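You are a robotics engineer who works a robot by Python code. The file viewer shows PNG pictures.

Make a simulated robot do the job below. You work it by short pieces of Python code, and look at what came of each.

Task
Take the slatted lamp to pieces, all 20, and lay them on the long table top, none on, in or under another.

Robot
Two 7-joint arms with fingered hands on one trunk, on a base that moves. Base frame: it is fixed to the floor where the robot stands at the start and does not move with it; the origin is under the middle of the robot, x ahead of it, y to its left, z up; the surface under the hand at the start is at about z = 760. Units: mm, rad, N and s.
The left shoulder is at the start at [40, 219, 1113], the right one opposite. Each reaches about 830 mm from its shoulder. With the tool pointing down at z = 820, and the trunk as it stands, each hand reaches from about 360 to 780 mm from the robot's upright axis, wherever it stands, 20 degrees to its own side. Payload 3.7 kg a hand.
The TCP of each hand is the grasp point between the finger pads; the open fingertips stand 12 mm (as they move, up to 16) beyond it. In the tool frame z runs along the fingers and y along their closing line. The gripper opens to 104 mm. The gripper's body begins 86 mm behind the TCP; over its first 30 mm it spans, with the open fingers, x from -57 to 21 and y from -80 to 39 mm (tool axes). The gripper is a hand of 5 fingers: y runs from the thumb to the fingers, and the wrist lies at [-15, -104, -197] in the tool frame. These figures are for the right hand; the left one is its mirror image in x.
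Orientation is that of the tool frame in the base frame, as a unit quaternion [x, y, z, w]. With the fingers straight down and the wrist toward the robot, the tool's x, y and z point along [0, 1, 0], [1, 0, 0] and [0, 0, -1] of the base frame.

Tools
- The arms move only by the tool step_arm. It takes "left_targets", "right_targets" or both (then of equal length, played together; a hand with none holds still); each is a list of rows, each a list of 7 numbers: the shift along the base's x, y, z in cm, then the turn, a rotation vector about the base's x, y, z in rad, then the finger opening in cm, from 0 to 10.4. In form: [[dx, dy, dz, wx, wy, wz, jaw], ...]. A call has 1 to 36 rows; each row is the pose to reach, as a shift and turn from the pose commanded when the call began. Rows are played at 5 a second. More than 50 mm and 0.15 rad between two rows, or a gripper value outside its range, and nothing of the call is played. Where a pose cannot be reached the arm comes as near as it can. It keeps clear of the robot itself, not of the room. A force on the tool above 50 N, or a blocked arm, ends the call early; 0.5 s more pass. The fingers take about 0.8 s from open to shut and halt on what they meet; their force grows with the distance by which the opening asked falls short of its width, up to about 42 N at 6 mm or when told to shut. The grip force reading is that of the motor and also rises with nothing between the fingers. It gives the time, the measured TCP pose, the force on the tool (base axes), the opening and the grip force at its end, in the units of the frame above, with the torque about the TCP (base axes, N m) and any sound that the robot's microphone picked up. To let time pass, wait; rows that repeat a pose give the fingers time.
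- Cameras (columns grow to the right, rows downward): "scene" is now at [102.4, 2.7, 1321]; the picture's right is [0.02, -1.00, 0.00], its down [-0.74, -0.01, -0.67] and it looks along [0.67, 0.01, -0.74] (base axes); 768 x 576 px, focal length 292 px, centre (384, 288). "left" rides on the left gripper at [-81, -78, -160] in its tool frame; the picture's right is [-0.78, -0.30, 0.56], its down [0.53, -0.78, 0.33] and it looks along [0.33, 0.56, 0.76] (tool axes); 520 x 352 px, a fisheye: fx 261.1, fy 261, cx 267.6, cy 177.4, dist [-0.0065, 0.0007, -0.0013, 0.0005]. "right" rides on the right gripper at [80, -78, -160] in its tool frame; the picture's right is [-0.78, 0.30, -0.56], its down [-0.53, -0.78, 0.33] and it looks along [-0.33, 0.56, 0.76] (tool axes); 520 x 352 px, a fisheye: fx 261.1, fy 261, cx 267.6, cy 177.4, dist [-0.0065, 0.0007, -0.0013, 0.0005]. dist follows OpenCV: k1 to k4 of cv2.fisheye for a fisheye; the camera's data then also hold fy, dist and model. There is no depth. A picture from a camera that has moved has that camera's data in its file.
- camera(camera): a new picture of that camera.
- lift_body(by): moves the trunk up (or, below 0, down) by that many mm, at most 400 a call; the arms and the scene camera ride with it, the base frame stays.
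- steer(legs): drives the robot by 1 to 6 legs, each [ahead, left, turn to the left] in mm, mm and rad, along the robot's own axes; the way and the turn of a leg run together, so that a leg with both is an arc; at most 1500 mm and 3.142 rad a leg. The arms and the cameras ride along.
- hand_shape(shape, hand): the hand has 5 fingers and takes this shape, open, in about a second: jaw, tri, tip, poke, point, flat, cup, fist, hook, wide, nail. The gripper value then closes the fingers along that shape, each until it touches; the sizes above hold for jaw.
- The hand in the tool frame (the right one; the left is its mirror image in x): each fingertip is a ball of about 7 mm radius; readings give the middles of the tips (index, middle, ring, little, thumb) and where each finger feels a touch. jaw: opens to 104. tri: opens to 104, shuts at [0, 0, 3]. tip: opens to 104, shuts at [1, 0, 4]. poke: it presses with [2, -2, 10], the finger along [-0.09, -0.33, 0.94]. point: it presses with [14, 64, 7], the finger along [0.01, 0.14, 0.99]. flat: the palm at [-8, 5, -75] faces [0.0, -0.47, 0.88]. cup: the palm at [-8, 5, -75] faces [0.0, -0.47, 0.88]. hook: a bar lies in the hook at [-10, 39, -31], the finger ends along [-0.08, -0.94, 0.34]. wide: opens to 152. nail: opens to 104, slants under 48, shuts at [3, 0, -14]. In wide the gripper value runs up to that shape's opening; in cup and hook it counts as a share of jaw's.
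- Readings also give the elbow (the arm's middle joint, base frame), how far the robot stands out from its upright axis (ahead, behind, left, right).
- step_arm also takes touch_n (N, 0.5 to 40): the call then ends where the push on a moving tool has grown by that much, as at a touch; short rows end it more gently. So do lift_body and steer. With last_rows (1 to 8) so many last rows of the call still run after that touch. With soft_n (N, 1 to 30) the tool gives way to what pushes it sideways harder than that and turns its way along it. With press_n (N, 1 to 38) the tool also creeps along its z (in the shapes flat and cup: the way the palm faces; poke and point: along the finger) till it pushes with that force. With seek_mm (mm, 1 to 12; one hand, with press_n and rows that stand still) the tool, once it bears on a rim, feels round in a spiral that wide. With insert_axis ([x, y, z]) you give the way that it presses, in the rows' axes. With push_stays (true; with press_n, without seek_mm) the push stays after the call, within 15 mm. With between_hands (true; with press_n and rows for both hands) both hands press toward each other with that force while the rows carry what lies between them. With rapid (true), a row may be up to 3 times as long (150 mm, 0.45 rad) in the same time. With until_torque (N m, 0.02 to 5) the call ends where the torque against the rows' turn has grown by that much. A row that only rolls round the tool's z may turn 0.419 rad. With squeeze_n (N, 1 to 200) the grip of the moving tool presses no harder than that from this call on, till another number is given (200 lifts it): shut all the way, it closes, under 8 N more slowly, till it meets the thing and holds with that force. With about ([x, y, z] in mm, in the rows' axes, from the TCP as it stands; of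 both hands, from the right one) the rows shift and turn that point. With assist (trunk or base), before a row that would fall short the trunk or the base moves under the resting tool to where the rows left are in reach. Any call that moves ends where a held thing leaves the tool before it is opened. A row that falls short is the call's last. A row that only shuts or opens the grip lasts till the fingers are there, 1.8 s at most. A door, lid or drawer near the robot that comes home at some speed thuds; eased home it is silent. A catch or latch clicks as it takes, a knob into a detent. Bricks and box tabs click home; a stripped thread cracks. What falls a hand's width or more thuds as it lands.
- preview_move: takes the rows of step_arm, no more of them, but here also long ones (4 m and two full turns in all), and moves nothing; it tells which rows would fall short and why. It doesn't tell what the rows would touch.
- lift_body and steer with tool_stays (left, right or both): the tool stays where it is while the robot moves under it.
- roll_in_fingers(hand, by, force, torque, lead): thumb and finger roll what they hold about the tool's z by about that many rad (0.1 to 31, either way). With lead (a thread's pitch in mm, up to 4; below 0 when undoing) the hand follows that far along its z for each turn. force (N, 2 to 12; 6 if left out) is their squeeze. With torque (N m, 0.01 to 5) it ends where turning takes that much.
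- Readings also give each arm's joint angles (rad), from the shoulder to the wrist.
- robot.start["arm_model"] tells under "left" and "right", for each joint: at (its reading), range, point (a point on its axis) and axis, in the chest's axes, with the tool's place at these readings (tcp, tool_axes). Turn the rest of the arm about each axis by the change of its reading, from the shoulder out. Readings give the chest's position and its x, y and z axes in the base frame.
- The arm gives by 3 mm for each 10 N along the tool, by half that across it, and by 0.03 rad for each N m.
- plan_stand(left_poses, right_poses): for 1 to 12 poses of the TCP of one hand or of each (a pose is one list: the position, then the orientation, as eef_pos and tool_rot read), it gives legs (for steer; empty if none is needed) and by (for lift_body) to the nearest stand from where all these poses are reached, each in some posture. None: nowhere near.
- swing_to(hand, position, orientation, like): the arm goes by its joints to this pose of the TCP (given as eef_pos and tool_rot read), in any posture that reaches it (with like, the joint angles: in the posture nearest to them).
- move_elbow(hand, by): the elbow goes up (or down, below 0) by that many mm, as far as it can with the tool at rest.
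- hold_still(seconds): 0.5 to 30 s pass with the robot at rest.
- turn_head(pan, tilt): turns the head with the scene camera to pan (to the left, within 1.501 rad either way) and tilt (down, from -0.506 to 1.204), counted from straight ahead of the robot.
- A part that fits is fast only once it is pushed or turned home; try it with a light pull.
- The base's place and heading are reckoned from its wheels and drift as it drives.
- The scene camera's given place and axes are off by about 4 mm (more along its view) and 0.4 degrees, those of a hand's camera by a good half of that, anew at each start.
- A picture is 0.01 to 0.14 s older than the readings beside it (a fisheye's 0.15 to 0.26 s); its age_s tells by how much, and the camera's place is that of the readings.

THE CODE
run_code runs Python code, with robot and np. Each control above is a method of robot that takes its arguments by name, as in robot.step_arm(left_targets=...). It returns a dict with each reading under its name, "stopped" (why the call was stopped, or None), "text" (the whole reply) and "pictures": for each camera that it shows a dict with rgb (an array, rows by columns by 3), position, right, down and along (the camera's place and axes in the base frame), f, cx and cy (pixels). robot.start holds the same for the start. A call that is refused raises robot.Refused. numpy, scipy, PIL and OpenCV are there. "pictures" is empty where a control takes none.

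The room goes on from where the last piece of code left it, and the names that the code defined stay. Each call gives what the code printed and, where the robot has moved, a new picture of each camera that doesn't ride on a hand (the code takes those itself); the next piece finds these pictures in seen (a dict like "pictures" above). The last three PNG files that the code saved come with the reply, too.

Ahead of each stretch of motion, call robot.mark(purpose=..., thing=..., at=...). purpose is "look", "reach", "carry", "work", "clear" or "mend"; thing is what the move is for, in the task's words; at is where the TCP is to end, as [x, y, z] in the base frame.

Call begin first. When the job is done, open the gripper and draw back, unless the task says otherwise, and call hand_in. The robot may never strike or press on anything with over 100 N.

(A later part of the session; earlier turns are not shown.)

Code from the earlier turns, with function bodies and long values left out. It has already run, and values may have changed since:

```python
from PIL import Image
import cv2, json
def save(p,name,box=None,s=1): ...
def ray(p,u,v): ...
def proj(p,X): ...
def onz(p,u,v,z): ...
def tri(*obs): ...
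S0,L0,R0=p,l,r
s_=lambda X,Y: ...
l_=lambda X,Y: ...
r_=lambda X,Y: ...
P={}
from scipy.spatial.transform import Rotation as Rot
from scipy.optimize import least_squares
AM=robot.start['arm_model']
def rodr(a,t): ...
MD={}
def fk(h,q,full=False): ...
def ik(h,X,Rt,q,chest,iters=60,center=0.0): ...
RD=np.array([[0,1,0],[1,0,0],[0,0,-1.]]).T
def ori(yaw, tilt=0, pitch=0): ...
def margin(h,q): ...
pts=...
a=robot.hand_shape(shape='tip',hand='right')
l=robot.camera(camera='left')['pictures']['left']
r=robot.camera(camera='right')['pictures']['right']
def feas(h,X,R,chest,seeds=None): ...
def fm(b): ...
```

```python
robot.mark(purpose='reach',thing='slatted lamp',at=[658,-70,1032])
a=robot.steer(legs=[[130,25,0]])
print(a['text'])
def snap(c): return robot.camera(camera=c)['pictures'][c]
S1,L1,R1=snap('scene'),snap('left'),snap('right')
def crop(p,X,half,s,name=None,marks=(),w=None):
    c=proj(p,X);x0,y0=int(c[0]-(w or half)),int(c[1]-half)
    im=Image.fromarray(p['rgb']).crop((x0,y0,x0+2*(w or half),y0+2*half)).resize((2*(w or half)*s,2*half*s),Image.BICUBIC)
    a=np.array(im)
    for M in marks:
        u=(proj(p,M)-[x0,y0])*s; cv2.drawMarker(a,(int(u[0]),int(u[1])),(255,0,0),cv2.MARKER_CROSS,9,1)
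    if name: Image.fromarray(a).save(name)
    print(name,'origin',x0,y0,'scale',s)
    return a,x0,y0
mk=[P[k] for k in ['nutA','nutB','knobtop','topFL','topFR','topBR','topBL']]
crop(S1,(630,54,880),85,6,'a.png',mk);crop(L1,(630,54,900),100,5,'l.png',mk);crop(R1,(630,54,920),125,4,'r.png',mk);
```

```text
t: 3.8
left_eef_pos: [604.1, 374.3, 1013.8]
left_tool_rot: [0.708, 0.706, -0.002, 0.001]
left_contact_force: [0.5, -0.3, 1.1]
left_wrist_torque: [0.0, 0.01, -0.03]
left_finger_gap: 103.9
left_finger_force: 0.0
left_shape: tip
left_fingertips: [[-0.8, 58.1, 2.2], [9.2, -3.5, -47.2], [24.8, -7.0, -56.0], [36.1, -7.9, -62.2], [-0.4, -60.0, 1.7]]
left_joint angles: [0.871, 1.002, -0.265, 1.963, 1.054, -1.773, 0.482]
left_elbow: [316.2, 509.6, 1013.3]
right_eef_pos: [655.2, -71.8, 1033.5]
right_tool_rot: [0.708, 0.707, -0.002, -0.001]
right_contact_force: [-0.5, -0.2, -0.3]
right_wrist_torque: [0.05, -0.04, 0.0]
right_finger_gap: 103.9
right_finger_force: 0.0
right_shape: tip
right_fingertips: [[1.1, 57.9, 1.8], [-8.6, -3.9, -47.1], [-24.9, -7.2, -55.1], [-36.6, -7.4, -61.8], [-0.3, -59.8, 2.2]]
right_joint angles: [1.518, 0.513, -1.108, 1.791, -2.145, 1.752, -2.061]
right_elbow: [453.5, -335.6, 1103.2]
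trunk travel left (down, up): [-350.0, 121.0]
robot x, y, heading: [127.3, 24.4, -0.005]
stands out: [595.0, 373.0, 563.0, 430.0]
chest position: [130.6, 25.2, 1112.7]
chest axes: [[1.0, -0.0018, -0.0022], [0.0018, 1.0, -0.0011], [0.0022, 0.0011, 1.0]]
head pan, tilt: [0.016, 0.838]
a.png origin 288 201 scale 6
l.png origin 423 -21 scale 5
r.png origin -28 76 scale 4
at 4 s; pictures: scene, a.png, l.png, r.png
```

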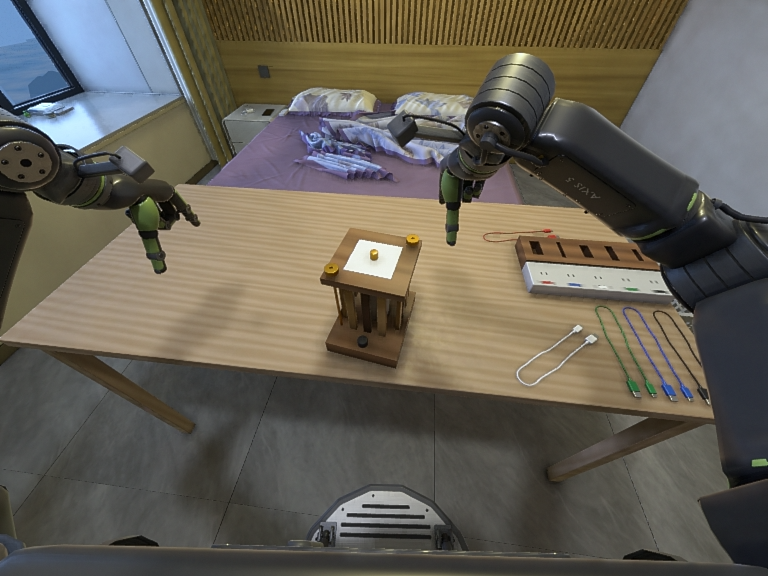

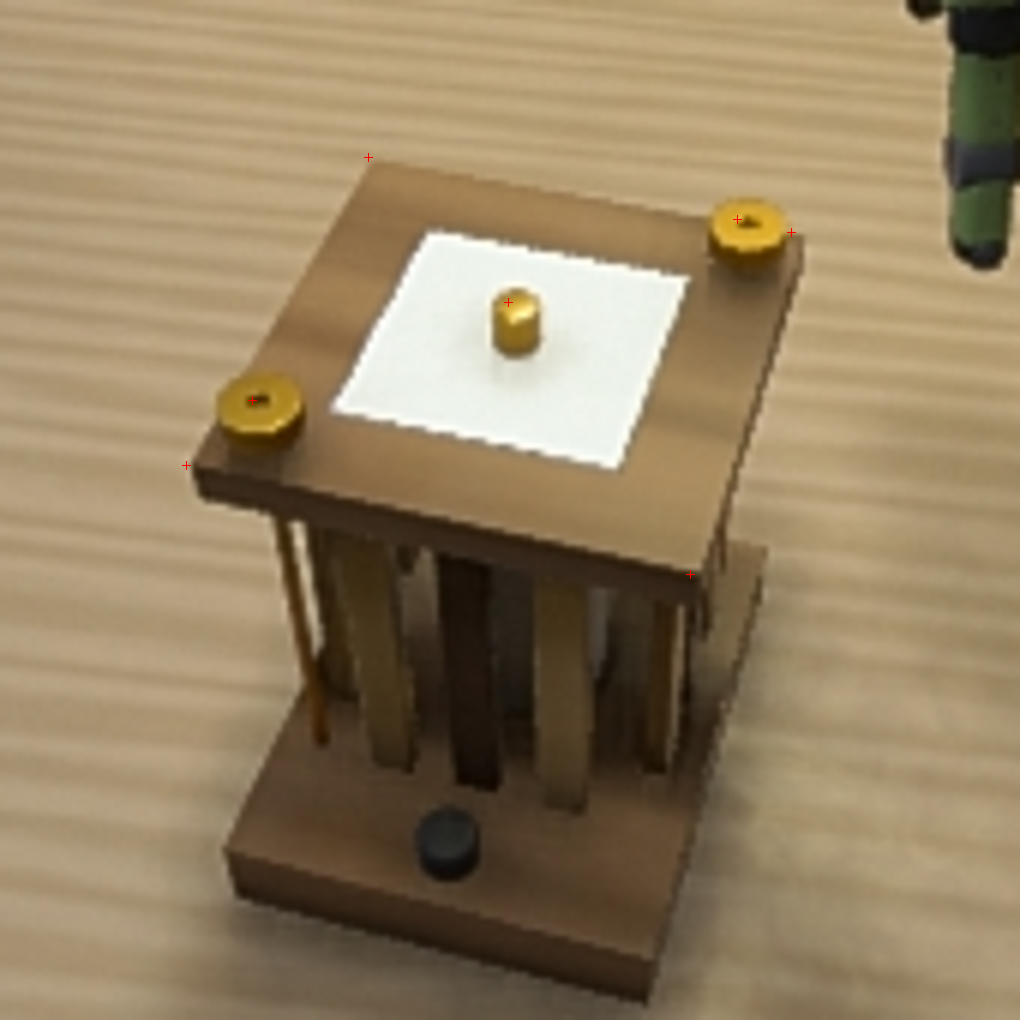

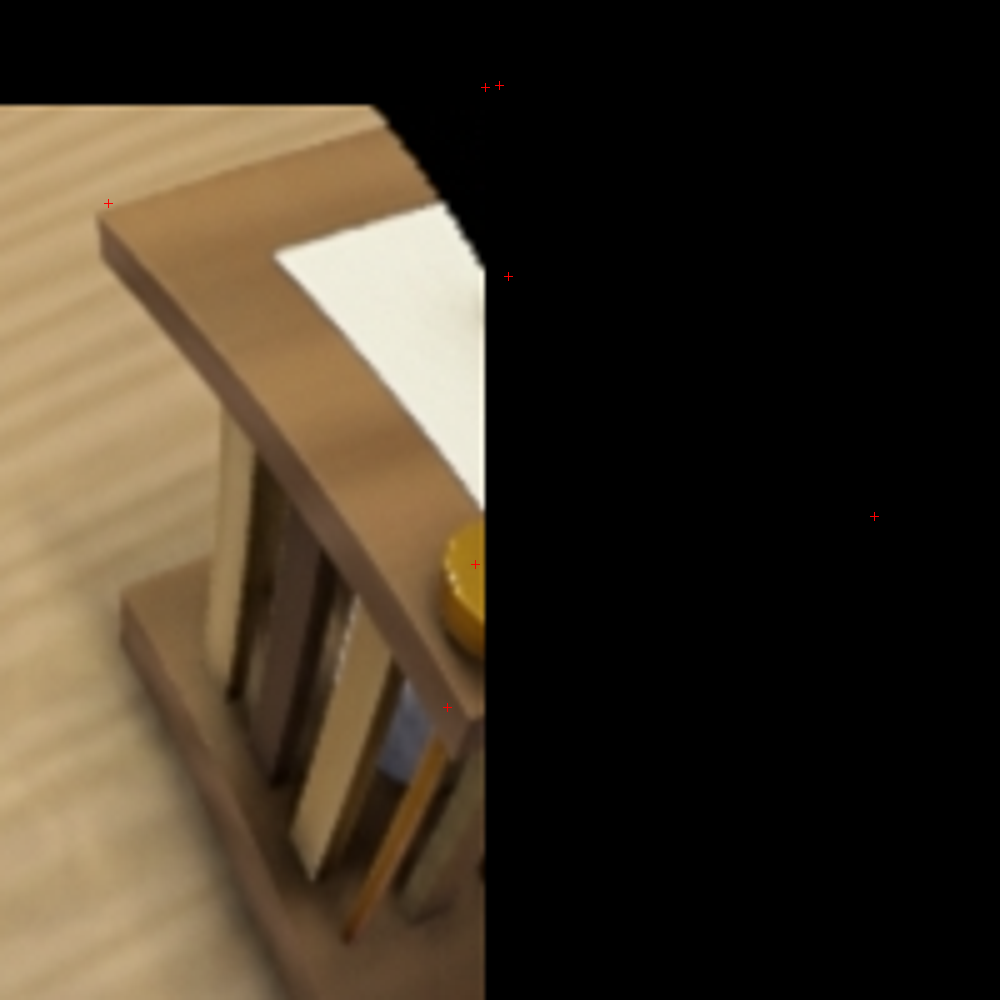

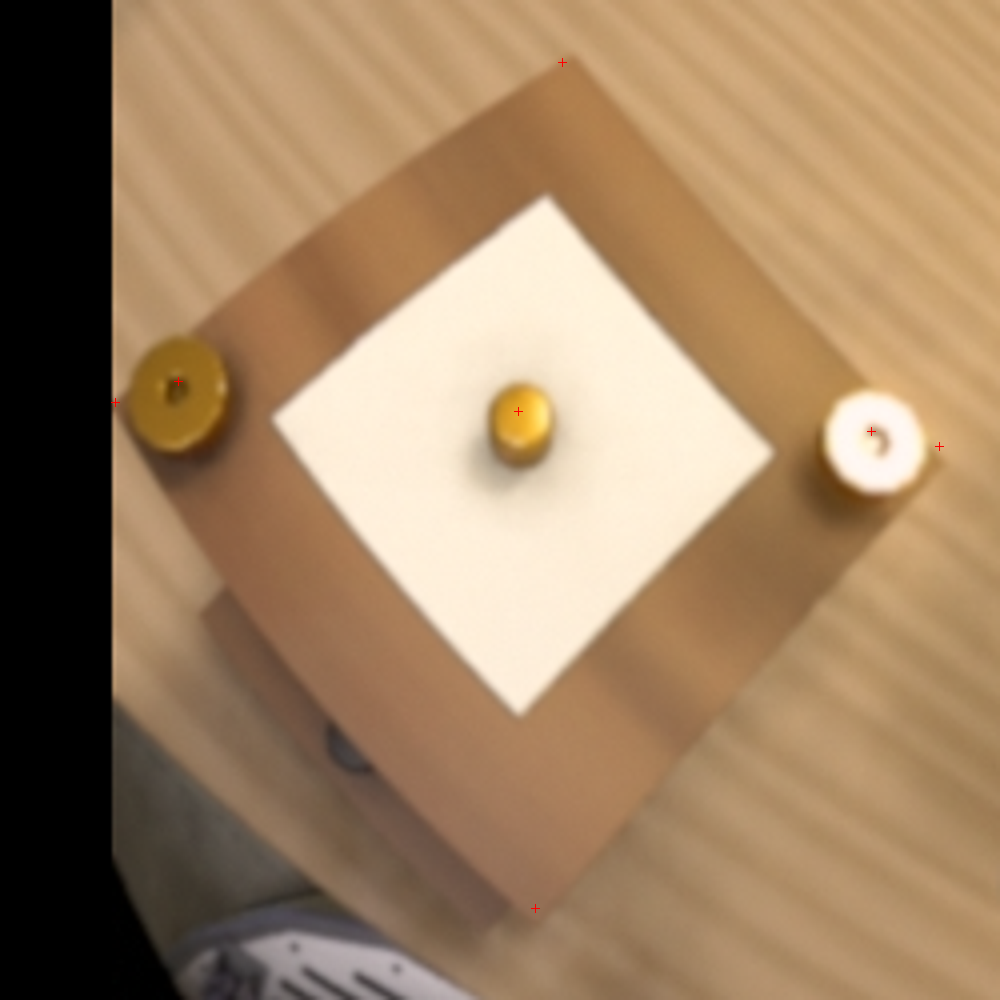

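```python
s1=lambda X,Y:(S1,288+X/6,201+Y/6)
l1=lambda X,Y:(L1,423+X/5,-21+Y/5)
r1=lambda X,Y:(R1,-28+X/4,76+Y/4)
for p_,c,st in [(S0,0,0),(L0,1,0),(R0,2,0),(S1,0,1),(L1,1,1),(R1,2,1)]: p_['cam']=c;p_['stand']=st
OBS=[(k,)+o for k,v in pts.items() for o in v]
new={'nutA':[s1(259,400),r1(177,391)],'nutB':[s1(749,221),r1(876,442)],'knobtop':[s1(517,305),r1(522,416)],
'topFL':[s1(192,463),l1(470,717)],'topFR':[s1(701,575),r1(537,924)],'topBR':[s1(804,237),r1(944,461)],'topBL':[s1(373,158),l1(97,214),r1(570,54)],
'lidFL':[s1(332,410),r1(271,419)],'lidFR':[s1(618,468),r1(519,718)],'lidBR':[s1(690,278),r1(775,453)],'lidBL':[s1(428,231),l1(274,255),r1(548,193)],
'baseFL':[s1(224,850),r1(200,615)],'baseFR':[s1(654,962),r1(484,930)],'baseBR':[s1(767,548)],'baseBL':[l1(121,598)],'baseFLb':[s1(238,895)],'baseFRb':[s1(647,1003)],
'topFLb':[s1(200,497)],'topBLb':[l1(102,258)],'rodAb':[s1(321,744),l1(348,940)],'button':[s1(448,835)]}
OBS+=[(k,)+o for k,v in new.items() for o in v]
names='cx cy yaw zt hf hl nu zn zk zb zt0 hb uf ub zfb bu bv bz'.split()
x0=np.array([642,53,-14,948,76,44,60,962,965,787,757,77,-110,77,933,-92,0,803.])
def lamp_pt(k,g):
    d={'nutA':(-g['nu'],g['nu'],g['zn']),'nutB':(g['nu'],-g['nu'],g['zn']),'knobtop':(0,0,g['zk']),'rodAb':(-g['nu'],g['nu'],g['zb']),'button':(g['bu'],g['bv'],g['bz'])}
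    for n,(a,b) in dict(FL=(-1,1),FR=(-1,-1),BR=(1,-1),BL=(1,1)).items():
        d['top'+n]=(a*g['hf'],b*g['hf'],g['zt']);d['top'+n+'b']=(a*g['hf'],b*g['hf'],g['zfb']);d['lid'+n]=(a*g['hl'],b*g['hl'],g['zt'])
        d['base'+n]=(g['uf'] if a<0 else g['ub'],b*g['hb'],g['zb']);d['base'+n+'b']=(g['uf'] if a<0 else g['ub'],b*g['hb'],g['zt0'])
    return LW(*d[k],g=g)
def LW(u,v,z,g=None):
    g=g or G;c,s=np.cos(np.radians(g['yaw'])),np.sin(np.radians(g['yaw']))
    return np.array([g['cx']+c*u-s*v,g['cy']+s*u+c*v,z])
def corr(p,e):
    R=np.array([p['right'],p['down'],p['along']]).T
    q=dict(p);q['position']=p['position']+R@e[:3];R2=R@Rot.from_rotvec(np.radians(e[3:])).as_matrix()
    q['right'],q['down'],q['along']=R2.T;return q
def res(x):
    g=dict(zip(names,x));n=len(names);E=x[n:n+18].reshape(3,6);dr=x[n+18:n+21];out=[]
    for k,p_,u,v in OBS:
        X=lamp_pt(k,g)
        if p_['stand']==0: X=Rot.from_euler('z',dr[2],degrees=True).apply(X)+[dr[0],dr[1],0]
        out+=list((proj(corr(p_,E[p_['cam']]),X)-[u,v])/0.5)
    out+=list((E/np.array([[3,3,4,.3,.3,.3],[1.6,1.6,2.2,.17,.17,.17],[1.6,1.6,2.2,.17,.17,.17]])).ravel())+list(dr/[3,3,.3])
    return np.array(out)
sol=least_squares(res,np.r_[x0,np.zeros(21)],loss='soft_l1')
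G=dict(zip(names,sol.x));n=len(names);E=sol.x[n:n+18].reshape(3,6)
sd=np.sqrt(np.diag(np.linalg.inv(sol.jac.T@sol.jac)))
print({k:(round(v,1),round(s,1)) for (k,v),s in zip(G.items(),sd)});print(E.round(2),sol.x[-3:]);print(np.sqrt(np.mean((res(sol.x)[:2*len(OBS)]*.5)**2)))
for k in ['nutA','nutB','knobtop']:print(k,lamp_pt(k,G))
def WL(X):
    c,s=np.cos(np.radians(G['yaw'])),np.sin(np.radians(G['yaw']));d=np.array(X)[:2]-[G['cx'],G['cy']]
    return np.array([c*d[0]+s*d[1],-s*d[0]+c*d[1],X[2]]).round(1)
CI=dict(scene=0,left=1,right=2)
def snap(c):
    p_=robot.camera(camera=c)['pictures'][c];p_['cam']=CI[c];p_['stand']=1;q=corr(p_,E[CI[c]]);q['raw']=p_;return q
S1c,L1c,R1c=corr(S1,E[0]),corr(L1,E[1]),corr(R1,E[2])
for XY in [(373,767),(413,772),(456,785),(497,791),(543,808),(584,813),(645,770),(668,773)]:
    print(WL(onz(S1c,*s1(*XY)[1:],G['zb'])))
for XY in [(205,660),(229,700),(246,750),(272,786),(291,840),(313,882),(330,870),(412,922),(450,910)]:
    print('L',WL(onz(L1c,*l1(*XY)[1:],G['zb'])))
for XY in [(823,442),(928,442),(130,400),(228,390)]: print(WL(onz(R1c,*r1(*XY)[1:],G['zn'])))
for XY in [(490,420),(554,420)]: print(WL(onz(R1c,*r1(*XY)[1:],G['zk'])))
```

```text
Traceback (most recent call last):
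  File "code8", line 6, in <module>
    OBS=[(k,)+o for k,v in pts.items() for o in v]
                           ^^^^^^^^^
AttributeError: 'numpy.ndarray' object has no attribute 'items'. Did you mean: 'item'?
at 4 s; pictures: none, as the robot has not moved
```

```python
old={
'nutA':[s_(196,304),l_(356,187),r_(200,255)],'nutB':[s_(690,151),r_(892,380)],'knobtop':[s_(456,225),r_(559,305)],
'topFL':[s_(130,370),l_(340,320),r_(105,293)],'topFR':[s_(632,465),l_(921,128),r_(510,785)],'topBR':[s_(750,172),r_(945,428)],'topBL':[s_(316,103),r_(590,63)],
'lidFL':[s_(270,325),r_(286,309)],'lidFR':[s_(553,374),l_(728,62),r_(519,580)],'lidBR':[s_(631,208),r_(789,393)],'lidBL':[s_(368,167),r_(569,163)],
'baseFL':[s_(163,805),l_(447,860),r_(58,683)],'baseFR':[s_(597,905),l_(914,678),r_(353,1048)],'baseBR':[s_(727,535),r_(738,683)],
'baseFLb':[s_(178,862),l_(450,910)],'baseFRb':[s_(592,962),l_(893,738)],'topFLb':[s_(135,407),l_(347,372)],'topFRb':[s_(630,500),l_(922,175)],
'button':[s_(390,783),l_(668,672),r_(232,800)],'rodAb':[s_(265,712),l_(427,685),r_(203,625)]}
OBS=[(k,)+o for k,v in old.items() for o in v]
new={'nutA':[s1(259,400),r1(177,391)],'nutB':[s1(749,221),r1(876,442)],'knobtop':[s1(517,305),r1(522,416)],
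'topFL':[s1(192,463),l1(470,717)],'topFR':[s1(701,575),r1(537,924)],'topBR':[s1(804,237),r1(944,461)],'topBL':[s1(373,158),l1(97,214),r1(570,54)],
'lidFL':[s1(332,410),r1(271,419)],'lidFR':[s1(618,468),r1(519,718)],'lidBR':[s1(690,278),r1(775,453)],'lidBL':[s1(428,231),l1(274,255),r1(548,193)],
'baseFL':[s1(224,850),r1(200,615)],'baseFR':[s1(654,962),r1(484,930)],'baseBR':[s1(767,548)],'baseBL':[l1(121,598)],'baseFLb':[s1(238,895)],'baseFRb':[s1(647,1003)],
'topFLb':[s1(200,497)],'topBLb':[l1(102,258)],'rodAb':[s1(321,744),l1(348,940)],'button':[s1(448,835)]}
OBS+=[(k,)+o for k,v in new.items() for o in v]
names='cx cy yaw zt hf hl nu zn zk zb zt0 hb uf ub zfb bu bv bz'.split()
xinit=np.array([642,53,-14,948,76,44,60,962,965,787,757,77,-110,77,933,-92,0,803.])
def lamp_pt(k,g):
    d={'nutA':(-g['nu'],g['nu'],g['zn']),'nutB':(g['nu'],-g['nu'],g['zn']),'knobtop':(0,0,g['zk']),'rodAb':(-g['nu'],g['nu'],g['zb']),'button':(g['bu'],g['bv'],g['bz'])}
    for n,(a,b) in dict(FL=(-1,1),FR=(-1,-1),BR=(1,-1),BL=(1,1)).items():
        d['top'+n]=(a*g['hf'],b*g['hf'],g['zt']);d['top'+n+'b']=(a*g['hf'],b*g['hf'],g['zfb']);d['lid'+n]=(a*g['hl'],b*g['hl'],g['zt'])
        d['base'+n]=(g['uf'] if a<0 else g['ub'],b*g['hb'],g['zb']);d['base'+n+'b']=(g['uf'] if a<0 else g['ub'],b*g['hb'],g['zt0'])
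    return LW(*d[k],g=g)
def LW(u,v,z,g=None):
    g=g or G;c,s=np.cos(np.radians(g['yaw'])),np.sin(np.radians(g['yaw']))
    return np.array([g['cx']+c*u-s*v,g['cy']+s*u+c*v,z])
def corr(p,e):
    R=np.array([p['right'],p['down'],p['along']]).T
    q=dict(p);q['position']=p['position']+R@e[:3];R2=R@Rot.from_rotvec(np.radians(e[3:])).as_matrix()
    q['right'],q['down'],q['along']=R2.T;return q
def res(x):
    g=dict(zip(names,x));n=len(names);E=x[n:n+18].reshape(3,6);dr=x[n+18:n+21];out=[]
    for k,p_,u,v in OBS:
        X=lamp_pt(k,g)
        if p_['stand']==0: X=Rot.from_euler('z',dr[2],degrees=True).apply(X)+[dr[0],dr[1],0]
        out+=list((proj(corr(p_,E[p_['cam']]),X)-[u,v])/0.5)
    out+=list((E/np.array([[3,3,4,.3,.3,.3],[1.6,1.6,2.2,.17,.17,.17],[1.6,1.6,2.2,.17,.17,.17]])).ravel())+list(dr/[3,3,.3])
    return np.array(out)
sol=least_squares(res,np.r_[xinit,np.zeros(21)],loss='soft_l1')
G=dict(zip(names,sol.x));n=len(names);E=sol.x[n:n+18].reshape(3,6)
sd=np.sqrt(np.diag(np.linalg.inv(sol.jac.T@sol.jac)))
print({k:(round(float(v),1),round(float(s),1)) for (k,v),s in zip(G.items(),sd)});print(E.round(2),sol.x[-3:]);print(np.sqrt(np.mean((res(sol.x)[:2*len(OBS)]*.5)**2)))
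for k in ['nutA','nutB','knobtop']:print(k,lamp_pt(k,G))
def WL(X):
    c,s=np.cos(np.radians(G['yaw'])),np.sin(np.radians(G['yaw']));d=np.array(X)[:2]-[G['cx'],G['cy']]
    return np.array([c*d[0]+s*d[1],-s*d[0]+c*d[1],X[2]]).round(1)
CI=dict(scene=0,left=1,right=2)
def snap(c):
    p_=robot.camera(camera=c)['pictures'][c];p_['cam']=CI[c];p_['stand']=1;q=corr(p_,E[CI[c]]);q['raw']=p_;return q
S1c,L1c,R1c=corr(S1,E[0]),corr(L1,E[1]),corr(R1,E[2])
for XY in [(373,767),(413,772),(456,785),(497,791),(543,808),(584,813),(645,770),(668,773)]:
    print(WL(onz(S1c,*s1(*XY)[1:],G['zb'])))
for XY in [(205,660),(229,700),(246,750),(272,786),(291,840),(313,882),(330,870),(412,922),(450,910)]:
    print('L',WL(onz(L1c,*l1(*XY)[1:],G['zb'])))
for XY in [(823,442),(928,442),(130,400),(228,390)]: print(WL(onz(R1c,*r1(*XY)[1:],G['zn'])))
for XY in [(490,420),(554,420)]: print(WL(onz(R1c,*r1(*XY)[1:],G['zk'])))
```

```text
{'cx': (638.6, 2.1), 'cy': (52.8, 1.5), 'yaw': (-14.7, 0.2), 'zt': (951.4, 3.1), 'hf': (76.4, 0.6), 'hl': (44.6, 0.4), 'nu': (59.8, 0.5), 'zn': (965.4, 3.1), 'zk': (966.5, 3.1), 'zb': (790.6, 4.5), 'zt0': (760.0, 4.9), 'hb': (76.6, 0.7), 'uf': (-111.1, 1.0), 'ub': (76.3, 1.2), 'zfb': (936.6, 3.3), 'bu': (-92.1, 1.1), 'bv': (0.5, 0.6), 'bz': (806.9, 4.6)}
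[[ 1.69 -0.34 -1.28 -0.02 -0.37 -0.3 ]
 [-0.19 -0.91  1.89  0.23  0.21 -0.22]
 [-0.73  0.6  -1.87 -0.09  0.05 -0.  ]] [1.25277666 1.54587433 0.11844523]
0.41473899476021686
nutA [595.94264503 125.88552069 965.36539877]
nutB [681.19238842 -20.27596629 965.36539877]
knobtop [638.56751672  52.8047772  966.49906811]
[-64.2  39.5 790.6]
[-62.3  24.8 790.6]
[-63.3   8.1 790.6]
[-61.6  -6.9 790.6]
[-63.9 -24.8 790.6]
[-61.9 -39.4 790.6]
[-38.2 -55.6 790.6]
[-37.2 -63.9 790.6]
L [ 43.2  61.  790.6]
L [ 26.8  60.5 790.6]
L [  8.6  63.6 790.6]
L [ -5.7  61.1 790.6]
L [-24.2  63.4 790.6]
L [-39.1  62.6 790.6]
L [-37.6  55.4 790.6]
L [-62.1  36.3 790.6]
L [-63.3  21.8 790.6]
[ 49.9 -51.3 965.4]
[ 70.  -69.3 965.4]
[-70.6  66.2 965.4]
[-49.7  51.  965.4]
[ -6.1   4.  966.5]
[  5.1  -5.7 966.5]
at 4 s; pictures: none, as the robot has not moved
```

```python
from scipy.spatial.transform import Slerp
ST=dict(a)
CMD={}
def sync(h,jaw=None):
    CMD[h]=[np.array(ST[h+'_eef_pos'],float),Rot.from_quat(ST[h+'_tool_rot']).as_matrix(),jaw if jaw is not None else CMD[h][2]]
sync('left',104);sync('right',104)
def upd(r):
    ST.update({k:v for k,v in r.items() if k!='pictures'});return r
def brief(r,hs):
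    print('t',r['t'],'stopped',r['stopped'])
    for h in hs:
        R=Rot.from_quat(r[h+'_tool_rot']).as_matrix()
        print(' ',h,'pos',r[h+'_eef_pos'],'err',(np.array(r[h+'_eef_pos'])-CMD[h][0]).round(1),'aerr',np.degrees(Rot.from_matrix(R@CMD[h][1].T).as_rotvec()).round(1),'F',r[h+'_contact_force'],'T',r[h+'_wrist_torque'],'gap',r[h+'_finger_gap'],'gf',r[h+'_finger_force'])
        print('   tips',r[h+'_fingertips'][0],r[h+'_fingertips'][4],'q',r[h+'_joint angles'],'elbow',r[h+'_elbow'])
    known=('t:','left_eef','left_tool','left_contact_f','left_wrist','left_finger_g','left_finger_f','left_shape','left_fingert','left_joint','left_elbow','right_eef','right_tool','right_contact_f','right_wrist','right_finger_g','right_finger_f','right_shape','right_fingert','right_joint','right_elbow','trunk travel','robot x','stands out','chest','head pan')
    for ln in r['text'].split('\n'):
        if not ln.startswith(known):print('  >',ln)
def path(start,wps,v=42,w=0.13,acc=14,blend=30,vend=None):
    """wps: (pos,R or None,jaw or None[,speed limit mm/row on the leg]); returns rows of (pos,R,jaw), corners rounded"""
    K=[tuple(start)];lim=[]
    for wp in wps:
        K.append((np.array(wp[0],float) if wp[0] is not None else K[-1][0],wp[1] if len(wp)>1 and wp[1] is not None else K[-1][1],wp[2] if len(wp)>2 and wp[2] is not None else K[-1][2]))
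        lim.append(wp[3] if len(wp)>3 else v)
    Pp=[K[0][0]];Q=[Rot.from_matrix(K[0][1]).as_quat()];J=[K[0][2]];V=[lim[0]]
    for i in range(len(K)-1):
        rv=Rot.from_matrix(K[i+1][1]@K[i][1].T).as_rotvec()
        Ls=max(np.linalg.norm(K[i+1][0]-K[i][0]),np.linalg.norm(rv)*v/w,1);n=int(np.ceil(Ls))
        f=np.arange(1,n+1)/n
        qs=(Rot.from_rotvec(f[:,None]*rv)*Rot.from_matrix(K[i][1])).as_quat()
        for j in range(n):
            Pp.append(K[i][0]+f[j]*(K[i+1][0]-K[i][0]));q=qs[j];Q.append(q if q@Q[-1]>0 else -q);J.append(K[i][2]+f[j]*(K[i+1][2]-K[i][2]));V.append(lim[i])
    A=np.c_[np.array(Pp),np.array(Q),J];N=len(A);B=A.copy();cs=np.vstack([np.zeros(8),np.cumsum(A,0)])
    for i in range(N):
        k=int(min(blend,i*0.5,(N-1-i)*0.5));B[i]=(cs[i+k+1]-cs[i-k])/(2*k+1)
    V=np.array(V,float);V[0]=min(V[0],acc*0.6);V[-1]=min(V[-1],vend or acc*0.5)
    for i in range(1,N):V[i]=min(V[i],np.sqrt(V[i-1]**2+2*acc))
    for i in range(N-2,-1,-1):V[i]=min(V[i],np.sqrt(V[i+1]**2+2*acc))
    T=np.r_[0,np.cumsum(2/(V[1:]+V[:-1]))];n=max(1,int(np.ceil(T[-1])));ts=np.arange(1,n+1)/n*T[-1]
    C=np.array([np.interp(ts,T,B[:,c]) for c in range(8)]).T
    return [(c[:3],Rot.from_quat(c[3:7]).as_matrix(),c[7]) for c in C]
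def rows_of(h,poses):
    p0,R0_,_=CMD[h]
    return [[*map(float,(p-p0)/10),*map(float,Rot.from_matrix(R@R0_.T).as_rotvec()),float(np.clip(j,0,104)/10)] for p,R,j in poses]
def pad(ps,n): return list(ps)+[ps[-1]]*(n-len(ps))
def play(left=None,right=None,quiet=False,**kw):
    D={h:v for h,v in dict(left=left,right=right).items() if v};n=max(map(len,D.values()))
    D={h:pad(v,n) for h,v in D.items()}
    for i in range(0,n,36):
        r=upd(robot.step_arm(**{h+'_targets':rows_of(h,v[i:i+36]) for h,v in D.items()},**kw))
        for h,v in D.items(): CMD[h]=list(v[i:i+36][-1])
        if r['stopped']:break
    if not quiet or r['stopped']:brief(r,D)
    if r['stopped'] or 'press_n' in kw or 'soft_n' in kw:
        for h in D:sync(h)
    return r
def prev(left=None,right=None):
    D={h:v for h,v in dict(left=left,right=right).items() if v};n=max(map(len,D.values()))
    D={h:pad(v,n) for h,v in D.items()};idx=np.unique(np.linspace(0,n-1,min(n,36)).round().astype(int))
    r=robot.preview_move(**{h+'_targets':rows_of(h,[v[i] for i in idx]) for h,v in D.items()});print('preview',n,'rows:',r['text'][:600]);return r
def go(h,wps,**kw): return path(CMD[h],wps,**kw)
for uv in [(517,376),(530,386),(577,329),(484,236),(516,241),(526,294),(175,186),(0,340),(400,385)]:print(uv,onz(S1c,*uv,760).round())
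K=lamp_pt('knobtop',G)
ps=go('right',[((K[0],K[1],1015),ori(10),45),((K[0],K[1],985),None,36)])
prev(right=ps)
robot.mark(purpose='reach',thing='lamp lid',at=[K[0],K[1],964])
play(right=ps)
R2=snap('right');S2=snap('scene')
def tips(h):
    R=Rot.from_quat(ST[h+'_tool_rot']).as_matrix();return [np.array(ST[h+'_eef_pos'])+R@np.array(ST[h+'_fingertips'][i]) for i in (0,4)]
mk=[lamp_pt(k,G) for k in ['nutA','nutB','knobtop','topFL','topFR','topBR','topBL','lidFL','lidFR','lidBL','lidBR']]
crop(R2,K,120,4,'r.png',mk+tips('right'));crop(S2,K,70,7,'a.png',mk+tips('right'));
```

```text
(517, 376) [ 500. -239.  760.]
(530, 386) [ 480. -259.  760.]
(577, 329) [ 618. -409.  760.]
(484, 236) [ 957. -266.  760.]
(516, 241) [ 935. -358.  760.]
(526, 294) [ 723. -324.  760.]
(175, 186) [1234.  838.  760.]
(0, 340) [560. 891. 760.]
(400, 385) [476.  -1. 760.]
preview 6 rows: every row is in reach
right fingertips at the last pose, as now bent (base frame): [[695.0, 63.0, 983.0], [636.0, 42.0, 1032.0], [636.0, 26.0, 1040.0], [637.0, 14.0, 1047.0], [579.0, 41.0, 983.0]]
t 5.5 stopped None
  right pos [640.2, 52.9, 984.1] err [ 1.6  0.1 -0.9] aerr [ 0.2 -0.1  0.1] F [-0.3, -0.9, 0.6] T [-0.02, 0.0, -0.01] gap 32.4 gf 0.2
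   tips [0.0, 22.8, 4.0] [0.2, -23.6, 2.9] q [1.466, 0.244, -1.222, 1.71, -2.248, 1.656, -2.012] elbow [477.2, -254.4, 1086.2]
  > right joints allow a turn about the tool's z of: [1.92, -0.873]
r.png origin 132 107 scale 4
a.png origin 304 182 scale 7
at 6 s; pictures: scene, r.png, a.png
```

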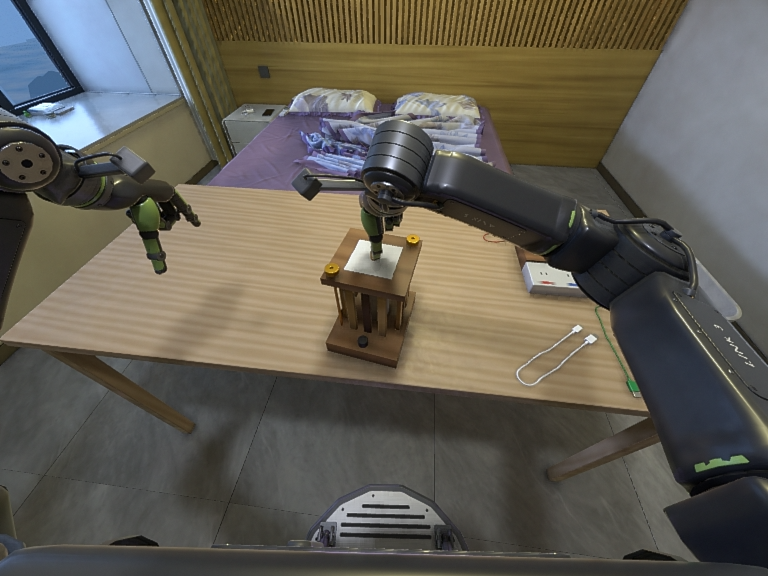

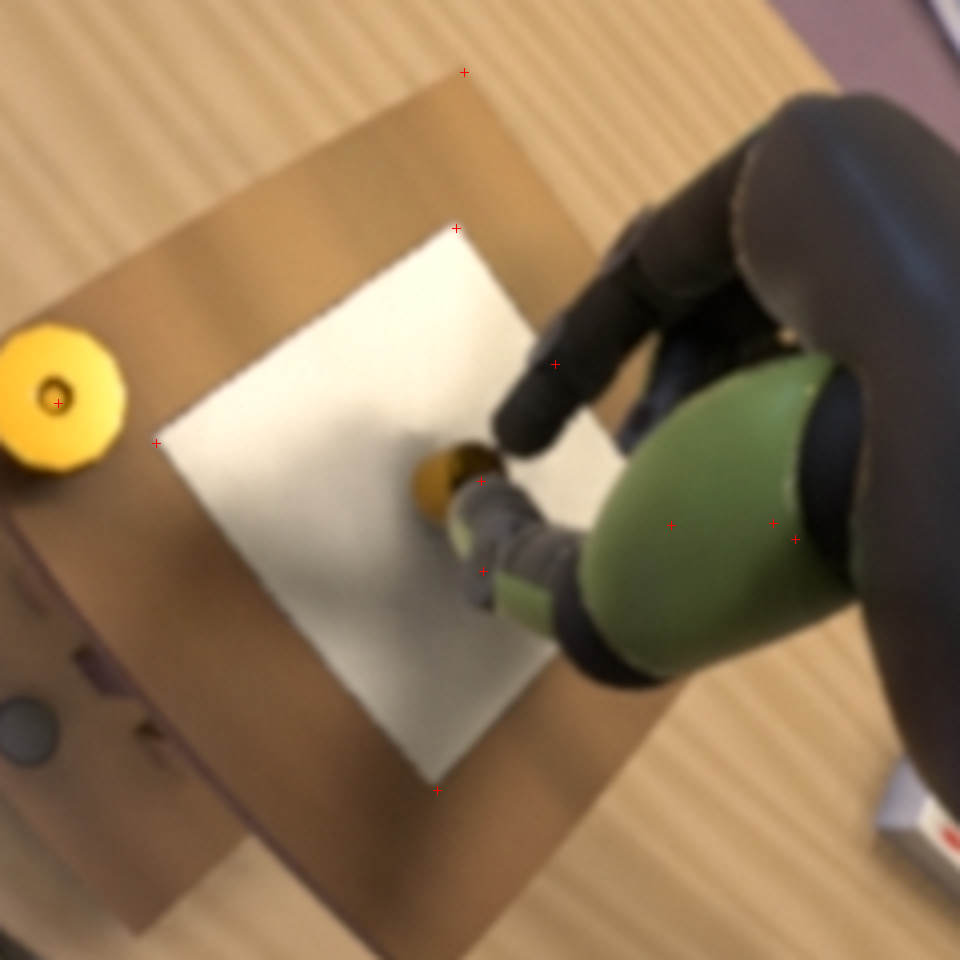

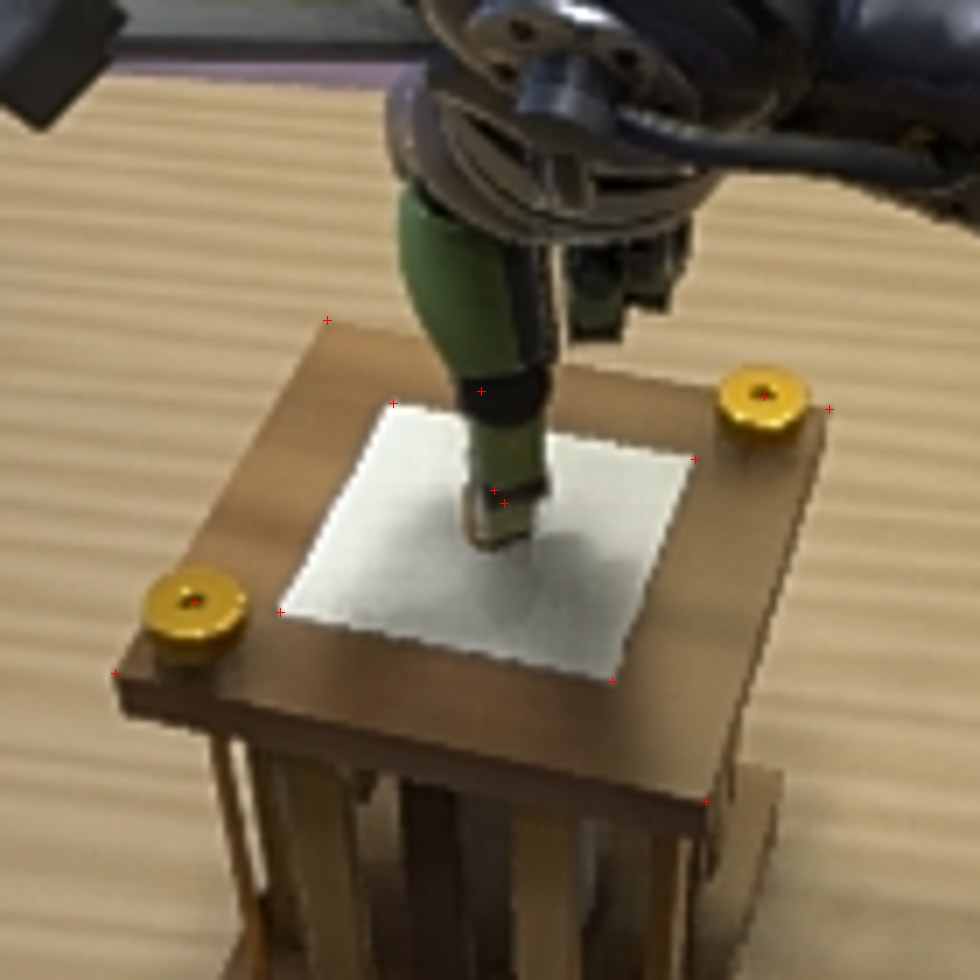

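```python
rr=robot.camera(camera='right');print(rr.keys());print(rr['text'])
R2=snap('right');S2=snap('scene');print(R2['age_s'],R2['position'])
crop(R2,K,70,7,'r.png',mk+tips('right'));crop(S2,K,40,10,'a.png',mk+tips('right'));
```

```text
dict_keys(['stopped', 'text', 'taken', 'pictures'])
taken
0.242 [ 545.55808213  118.85278985 1144.41813551]
r.png origin 182 157 scale 7
a.png origin 334 212 scale 10
at 6 s; pictures: r.png, a.png
```

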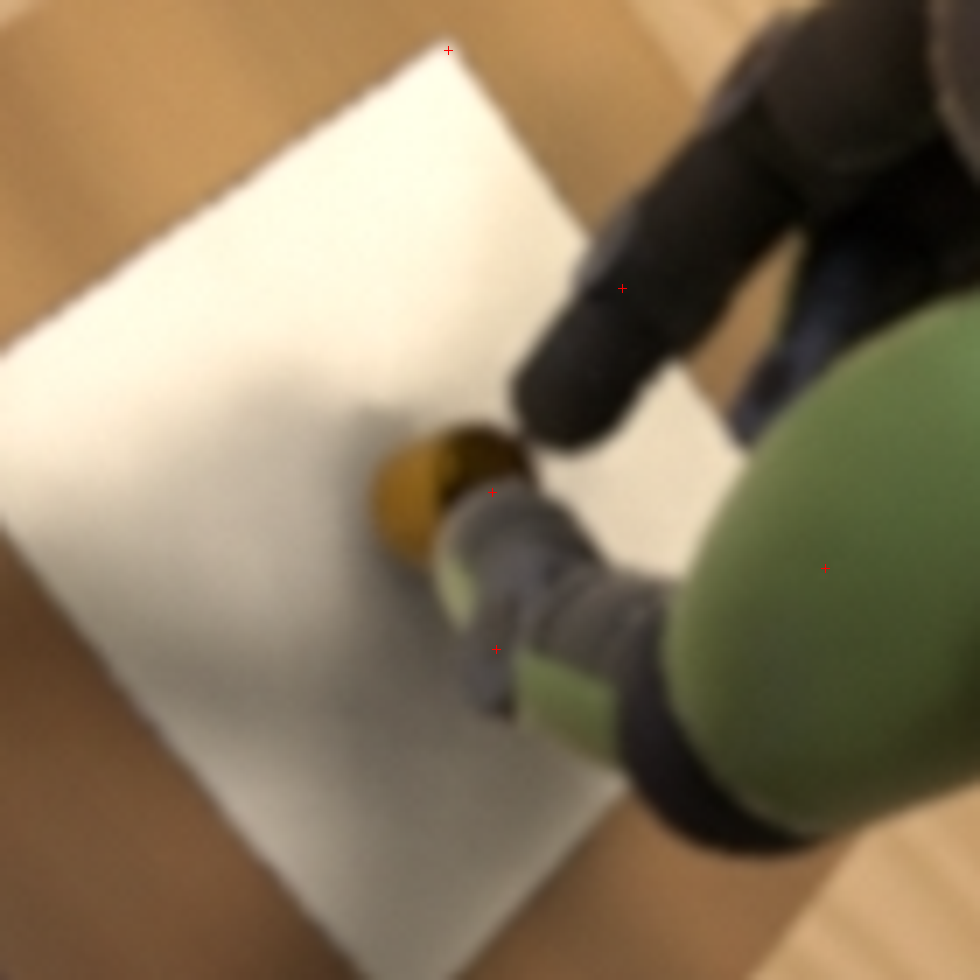

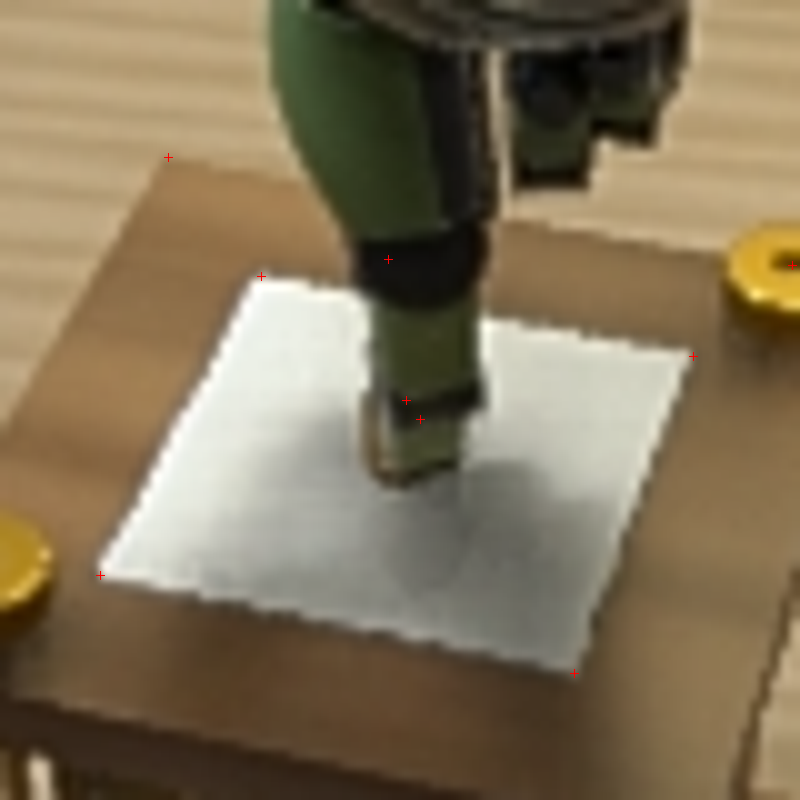

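```python
def tipsof(r,h,idx=(0,4)):
    R=Rot.from_quat(r[h+'_tool_rot']).as_matrix();return [np.array(r[h+'_eef_pos'])+R@np.array(r[h+'_fingertips'][i]) for i in idx]
crop(R1c,a['right_eef_pos'],110,4,'r.png',tipsof(a,'right',range(5))+[a['right_eef_pos']]);
crop(L1c,a['left_eef_pos'],110,4,'l.png',tipsof(a,'left',range(5))+[a['left_eef_pos']]);
crop(S1c,(620,150,1020),70,4,'a.png',tipsof(a,'left',range(5))+tipsof(a,'right',range(5)),w=200);
```

```text
r.png origin 153 112 scale 4
l.png origin 161 117 scale 4
a.png origin 114 164 scale 4
at 6 s; pictures: r.png, l.png, a.png
```

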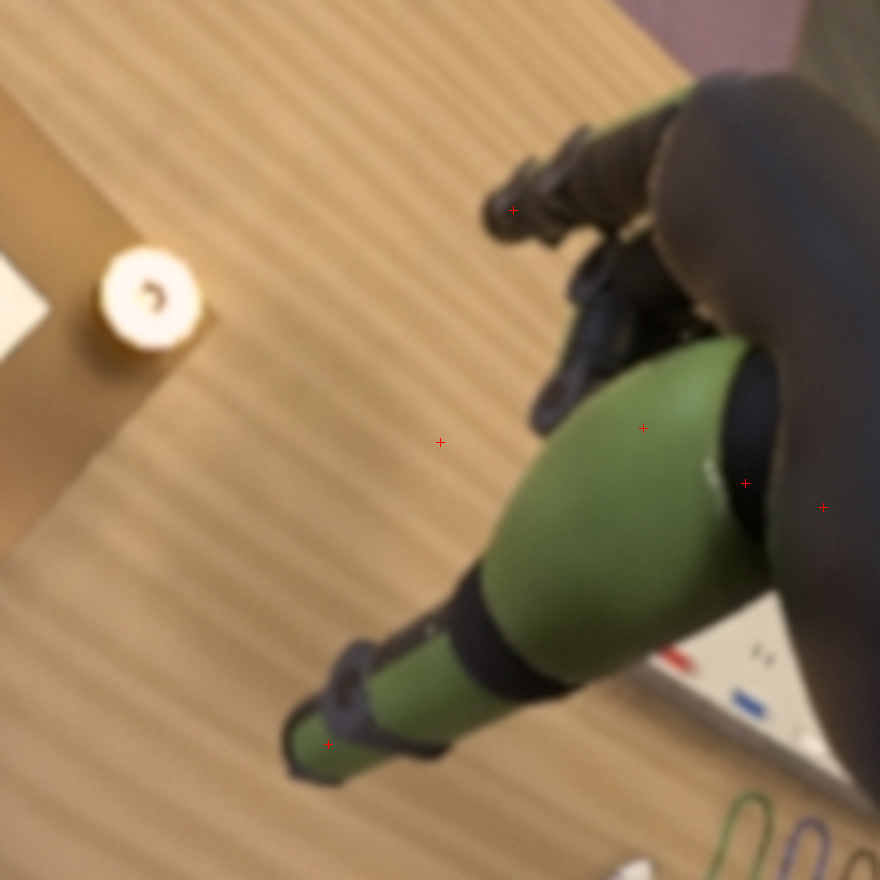

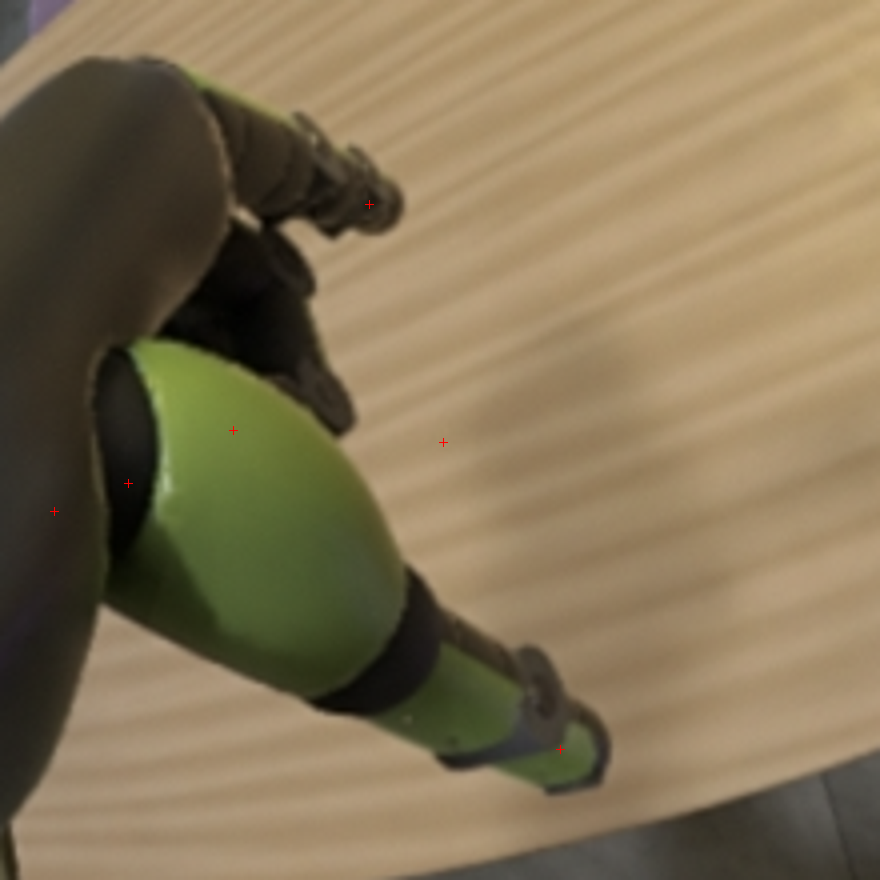

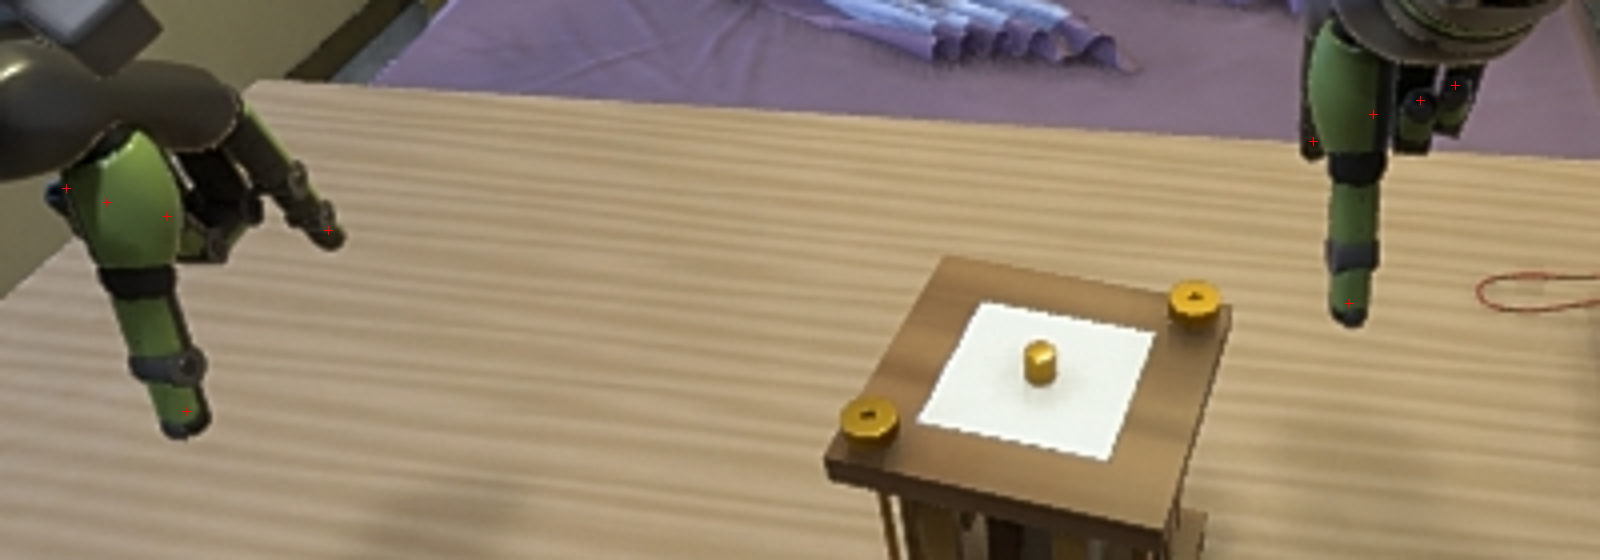

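```python
ps=go('right',[((K[0]-0.5,K[1],964.5),None,34)],v=8)
r=play(right=ps,touch_n=4)
if not r['stopped']:
    p0,R_,_=CMD['right']
    r=play(right=[(p0,R_,0)],squeeze_n=14)
R2=snap('right');S2=snap('scene')
crop(R2,K,100,5,'r.png',mk+tips('right'));crop(S2,K,50,8,'a.png',mk+tips('right'));
```

```text
t 7.1 stopped stopped in row 3 (right hand): the force on the tool changed by as much as was asked; the commanded pose now lies on the row's line, as far along as the tool got
  right pos [639.2, 52.4, 966.9] err [ 1.1 -0.4  2.4] aerr [ 0.2 -0.1  0.1] F [-0.4, 0.3, 1.8] T [0.05, 0.01, -0.02] gap 34.6 gf 0.2
   tips [0.0, 23.6, 4.2] [-0.3, -25.3, 2.8] q [1.438, 0.255, -1.246, 1.724, -2.272, 1.63, -1.998] elbow [478.7, -257.0, 1076.9]
  > right_touch: [[2.6, 26.1, 12.2], -, -, -, [4.4, -27.6, 11.8]]
  > right joints allow a turn about the tool's z of: [1.92, -0.873]
  > stopped in row 3 (right hand): the force on the tool changed by as much as was asked; the commanded pose now lies on the row's line, as far along as the tool got
r.png origin 163 122 scale 5
a.png origin 324 202 scale 8
at 7 s; pictures: scene, r.png, a.png
```

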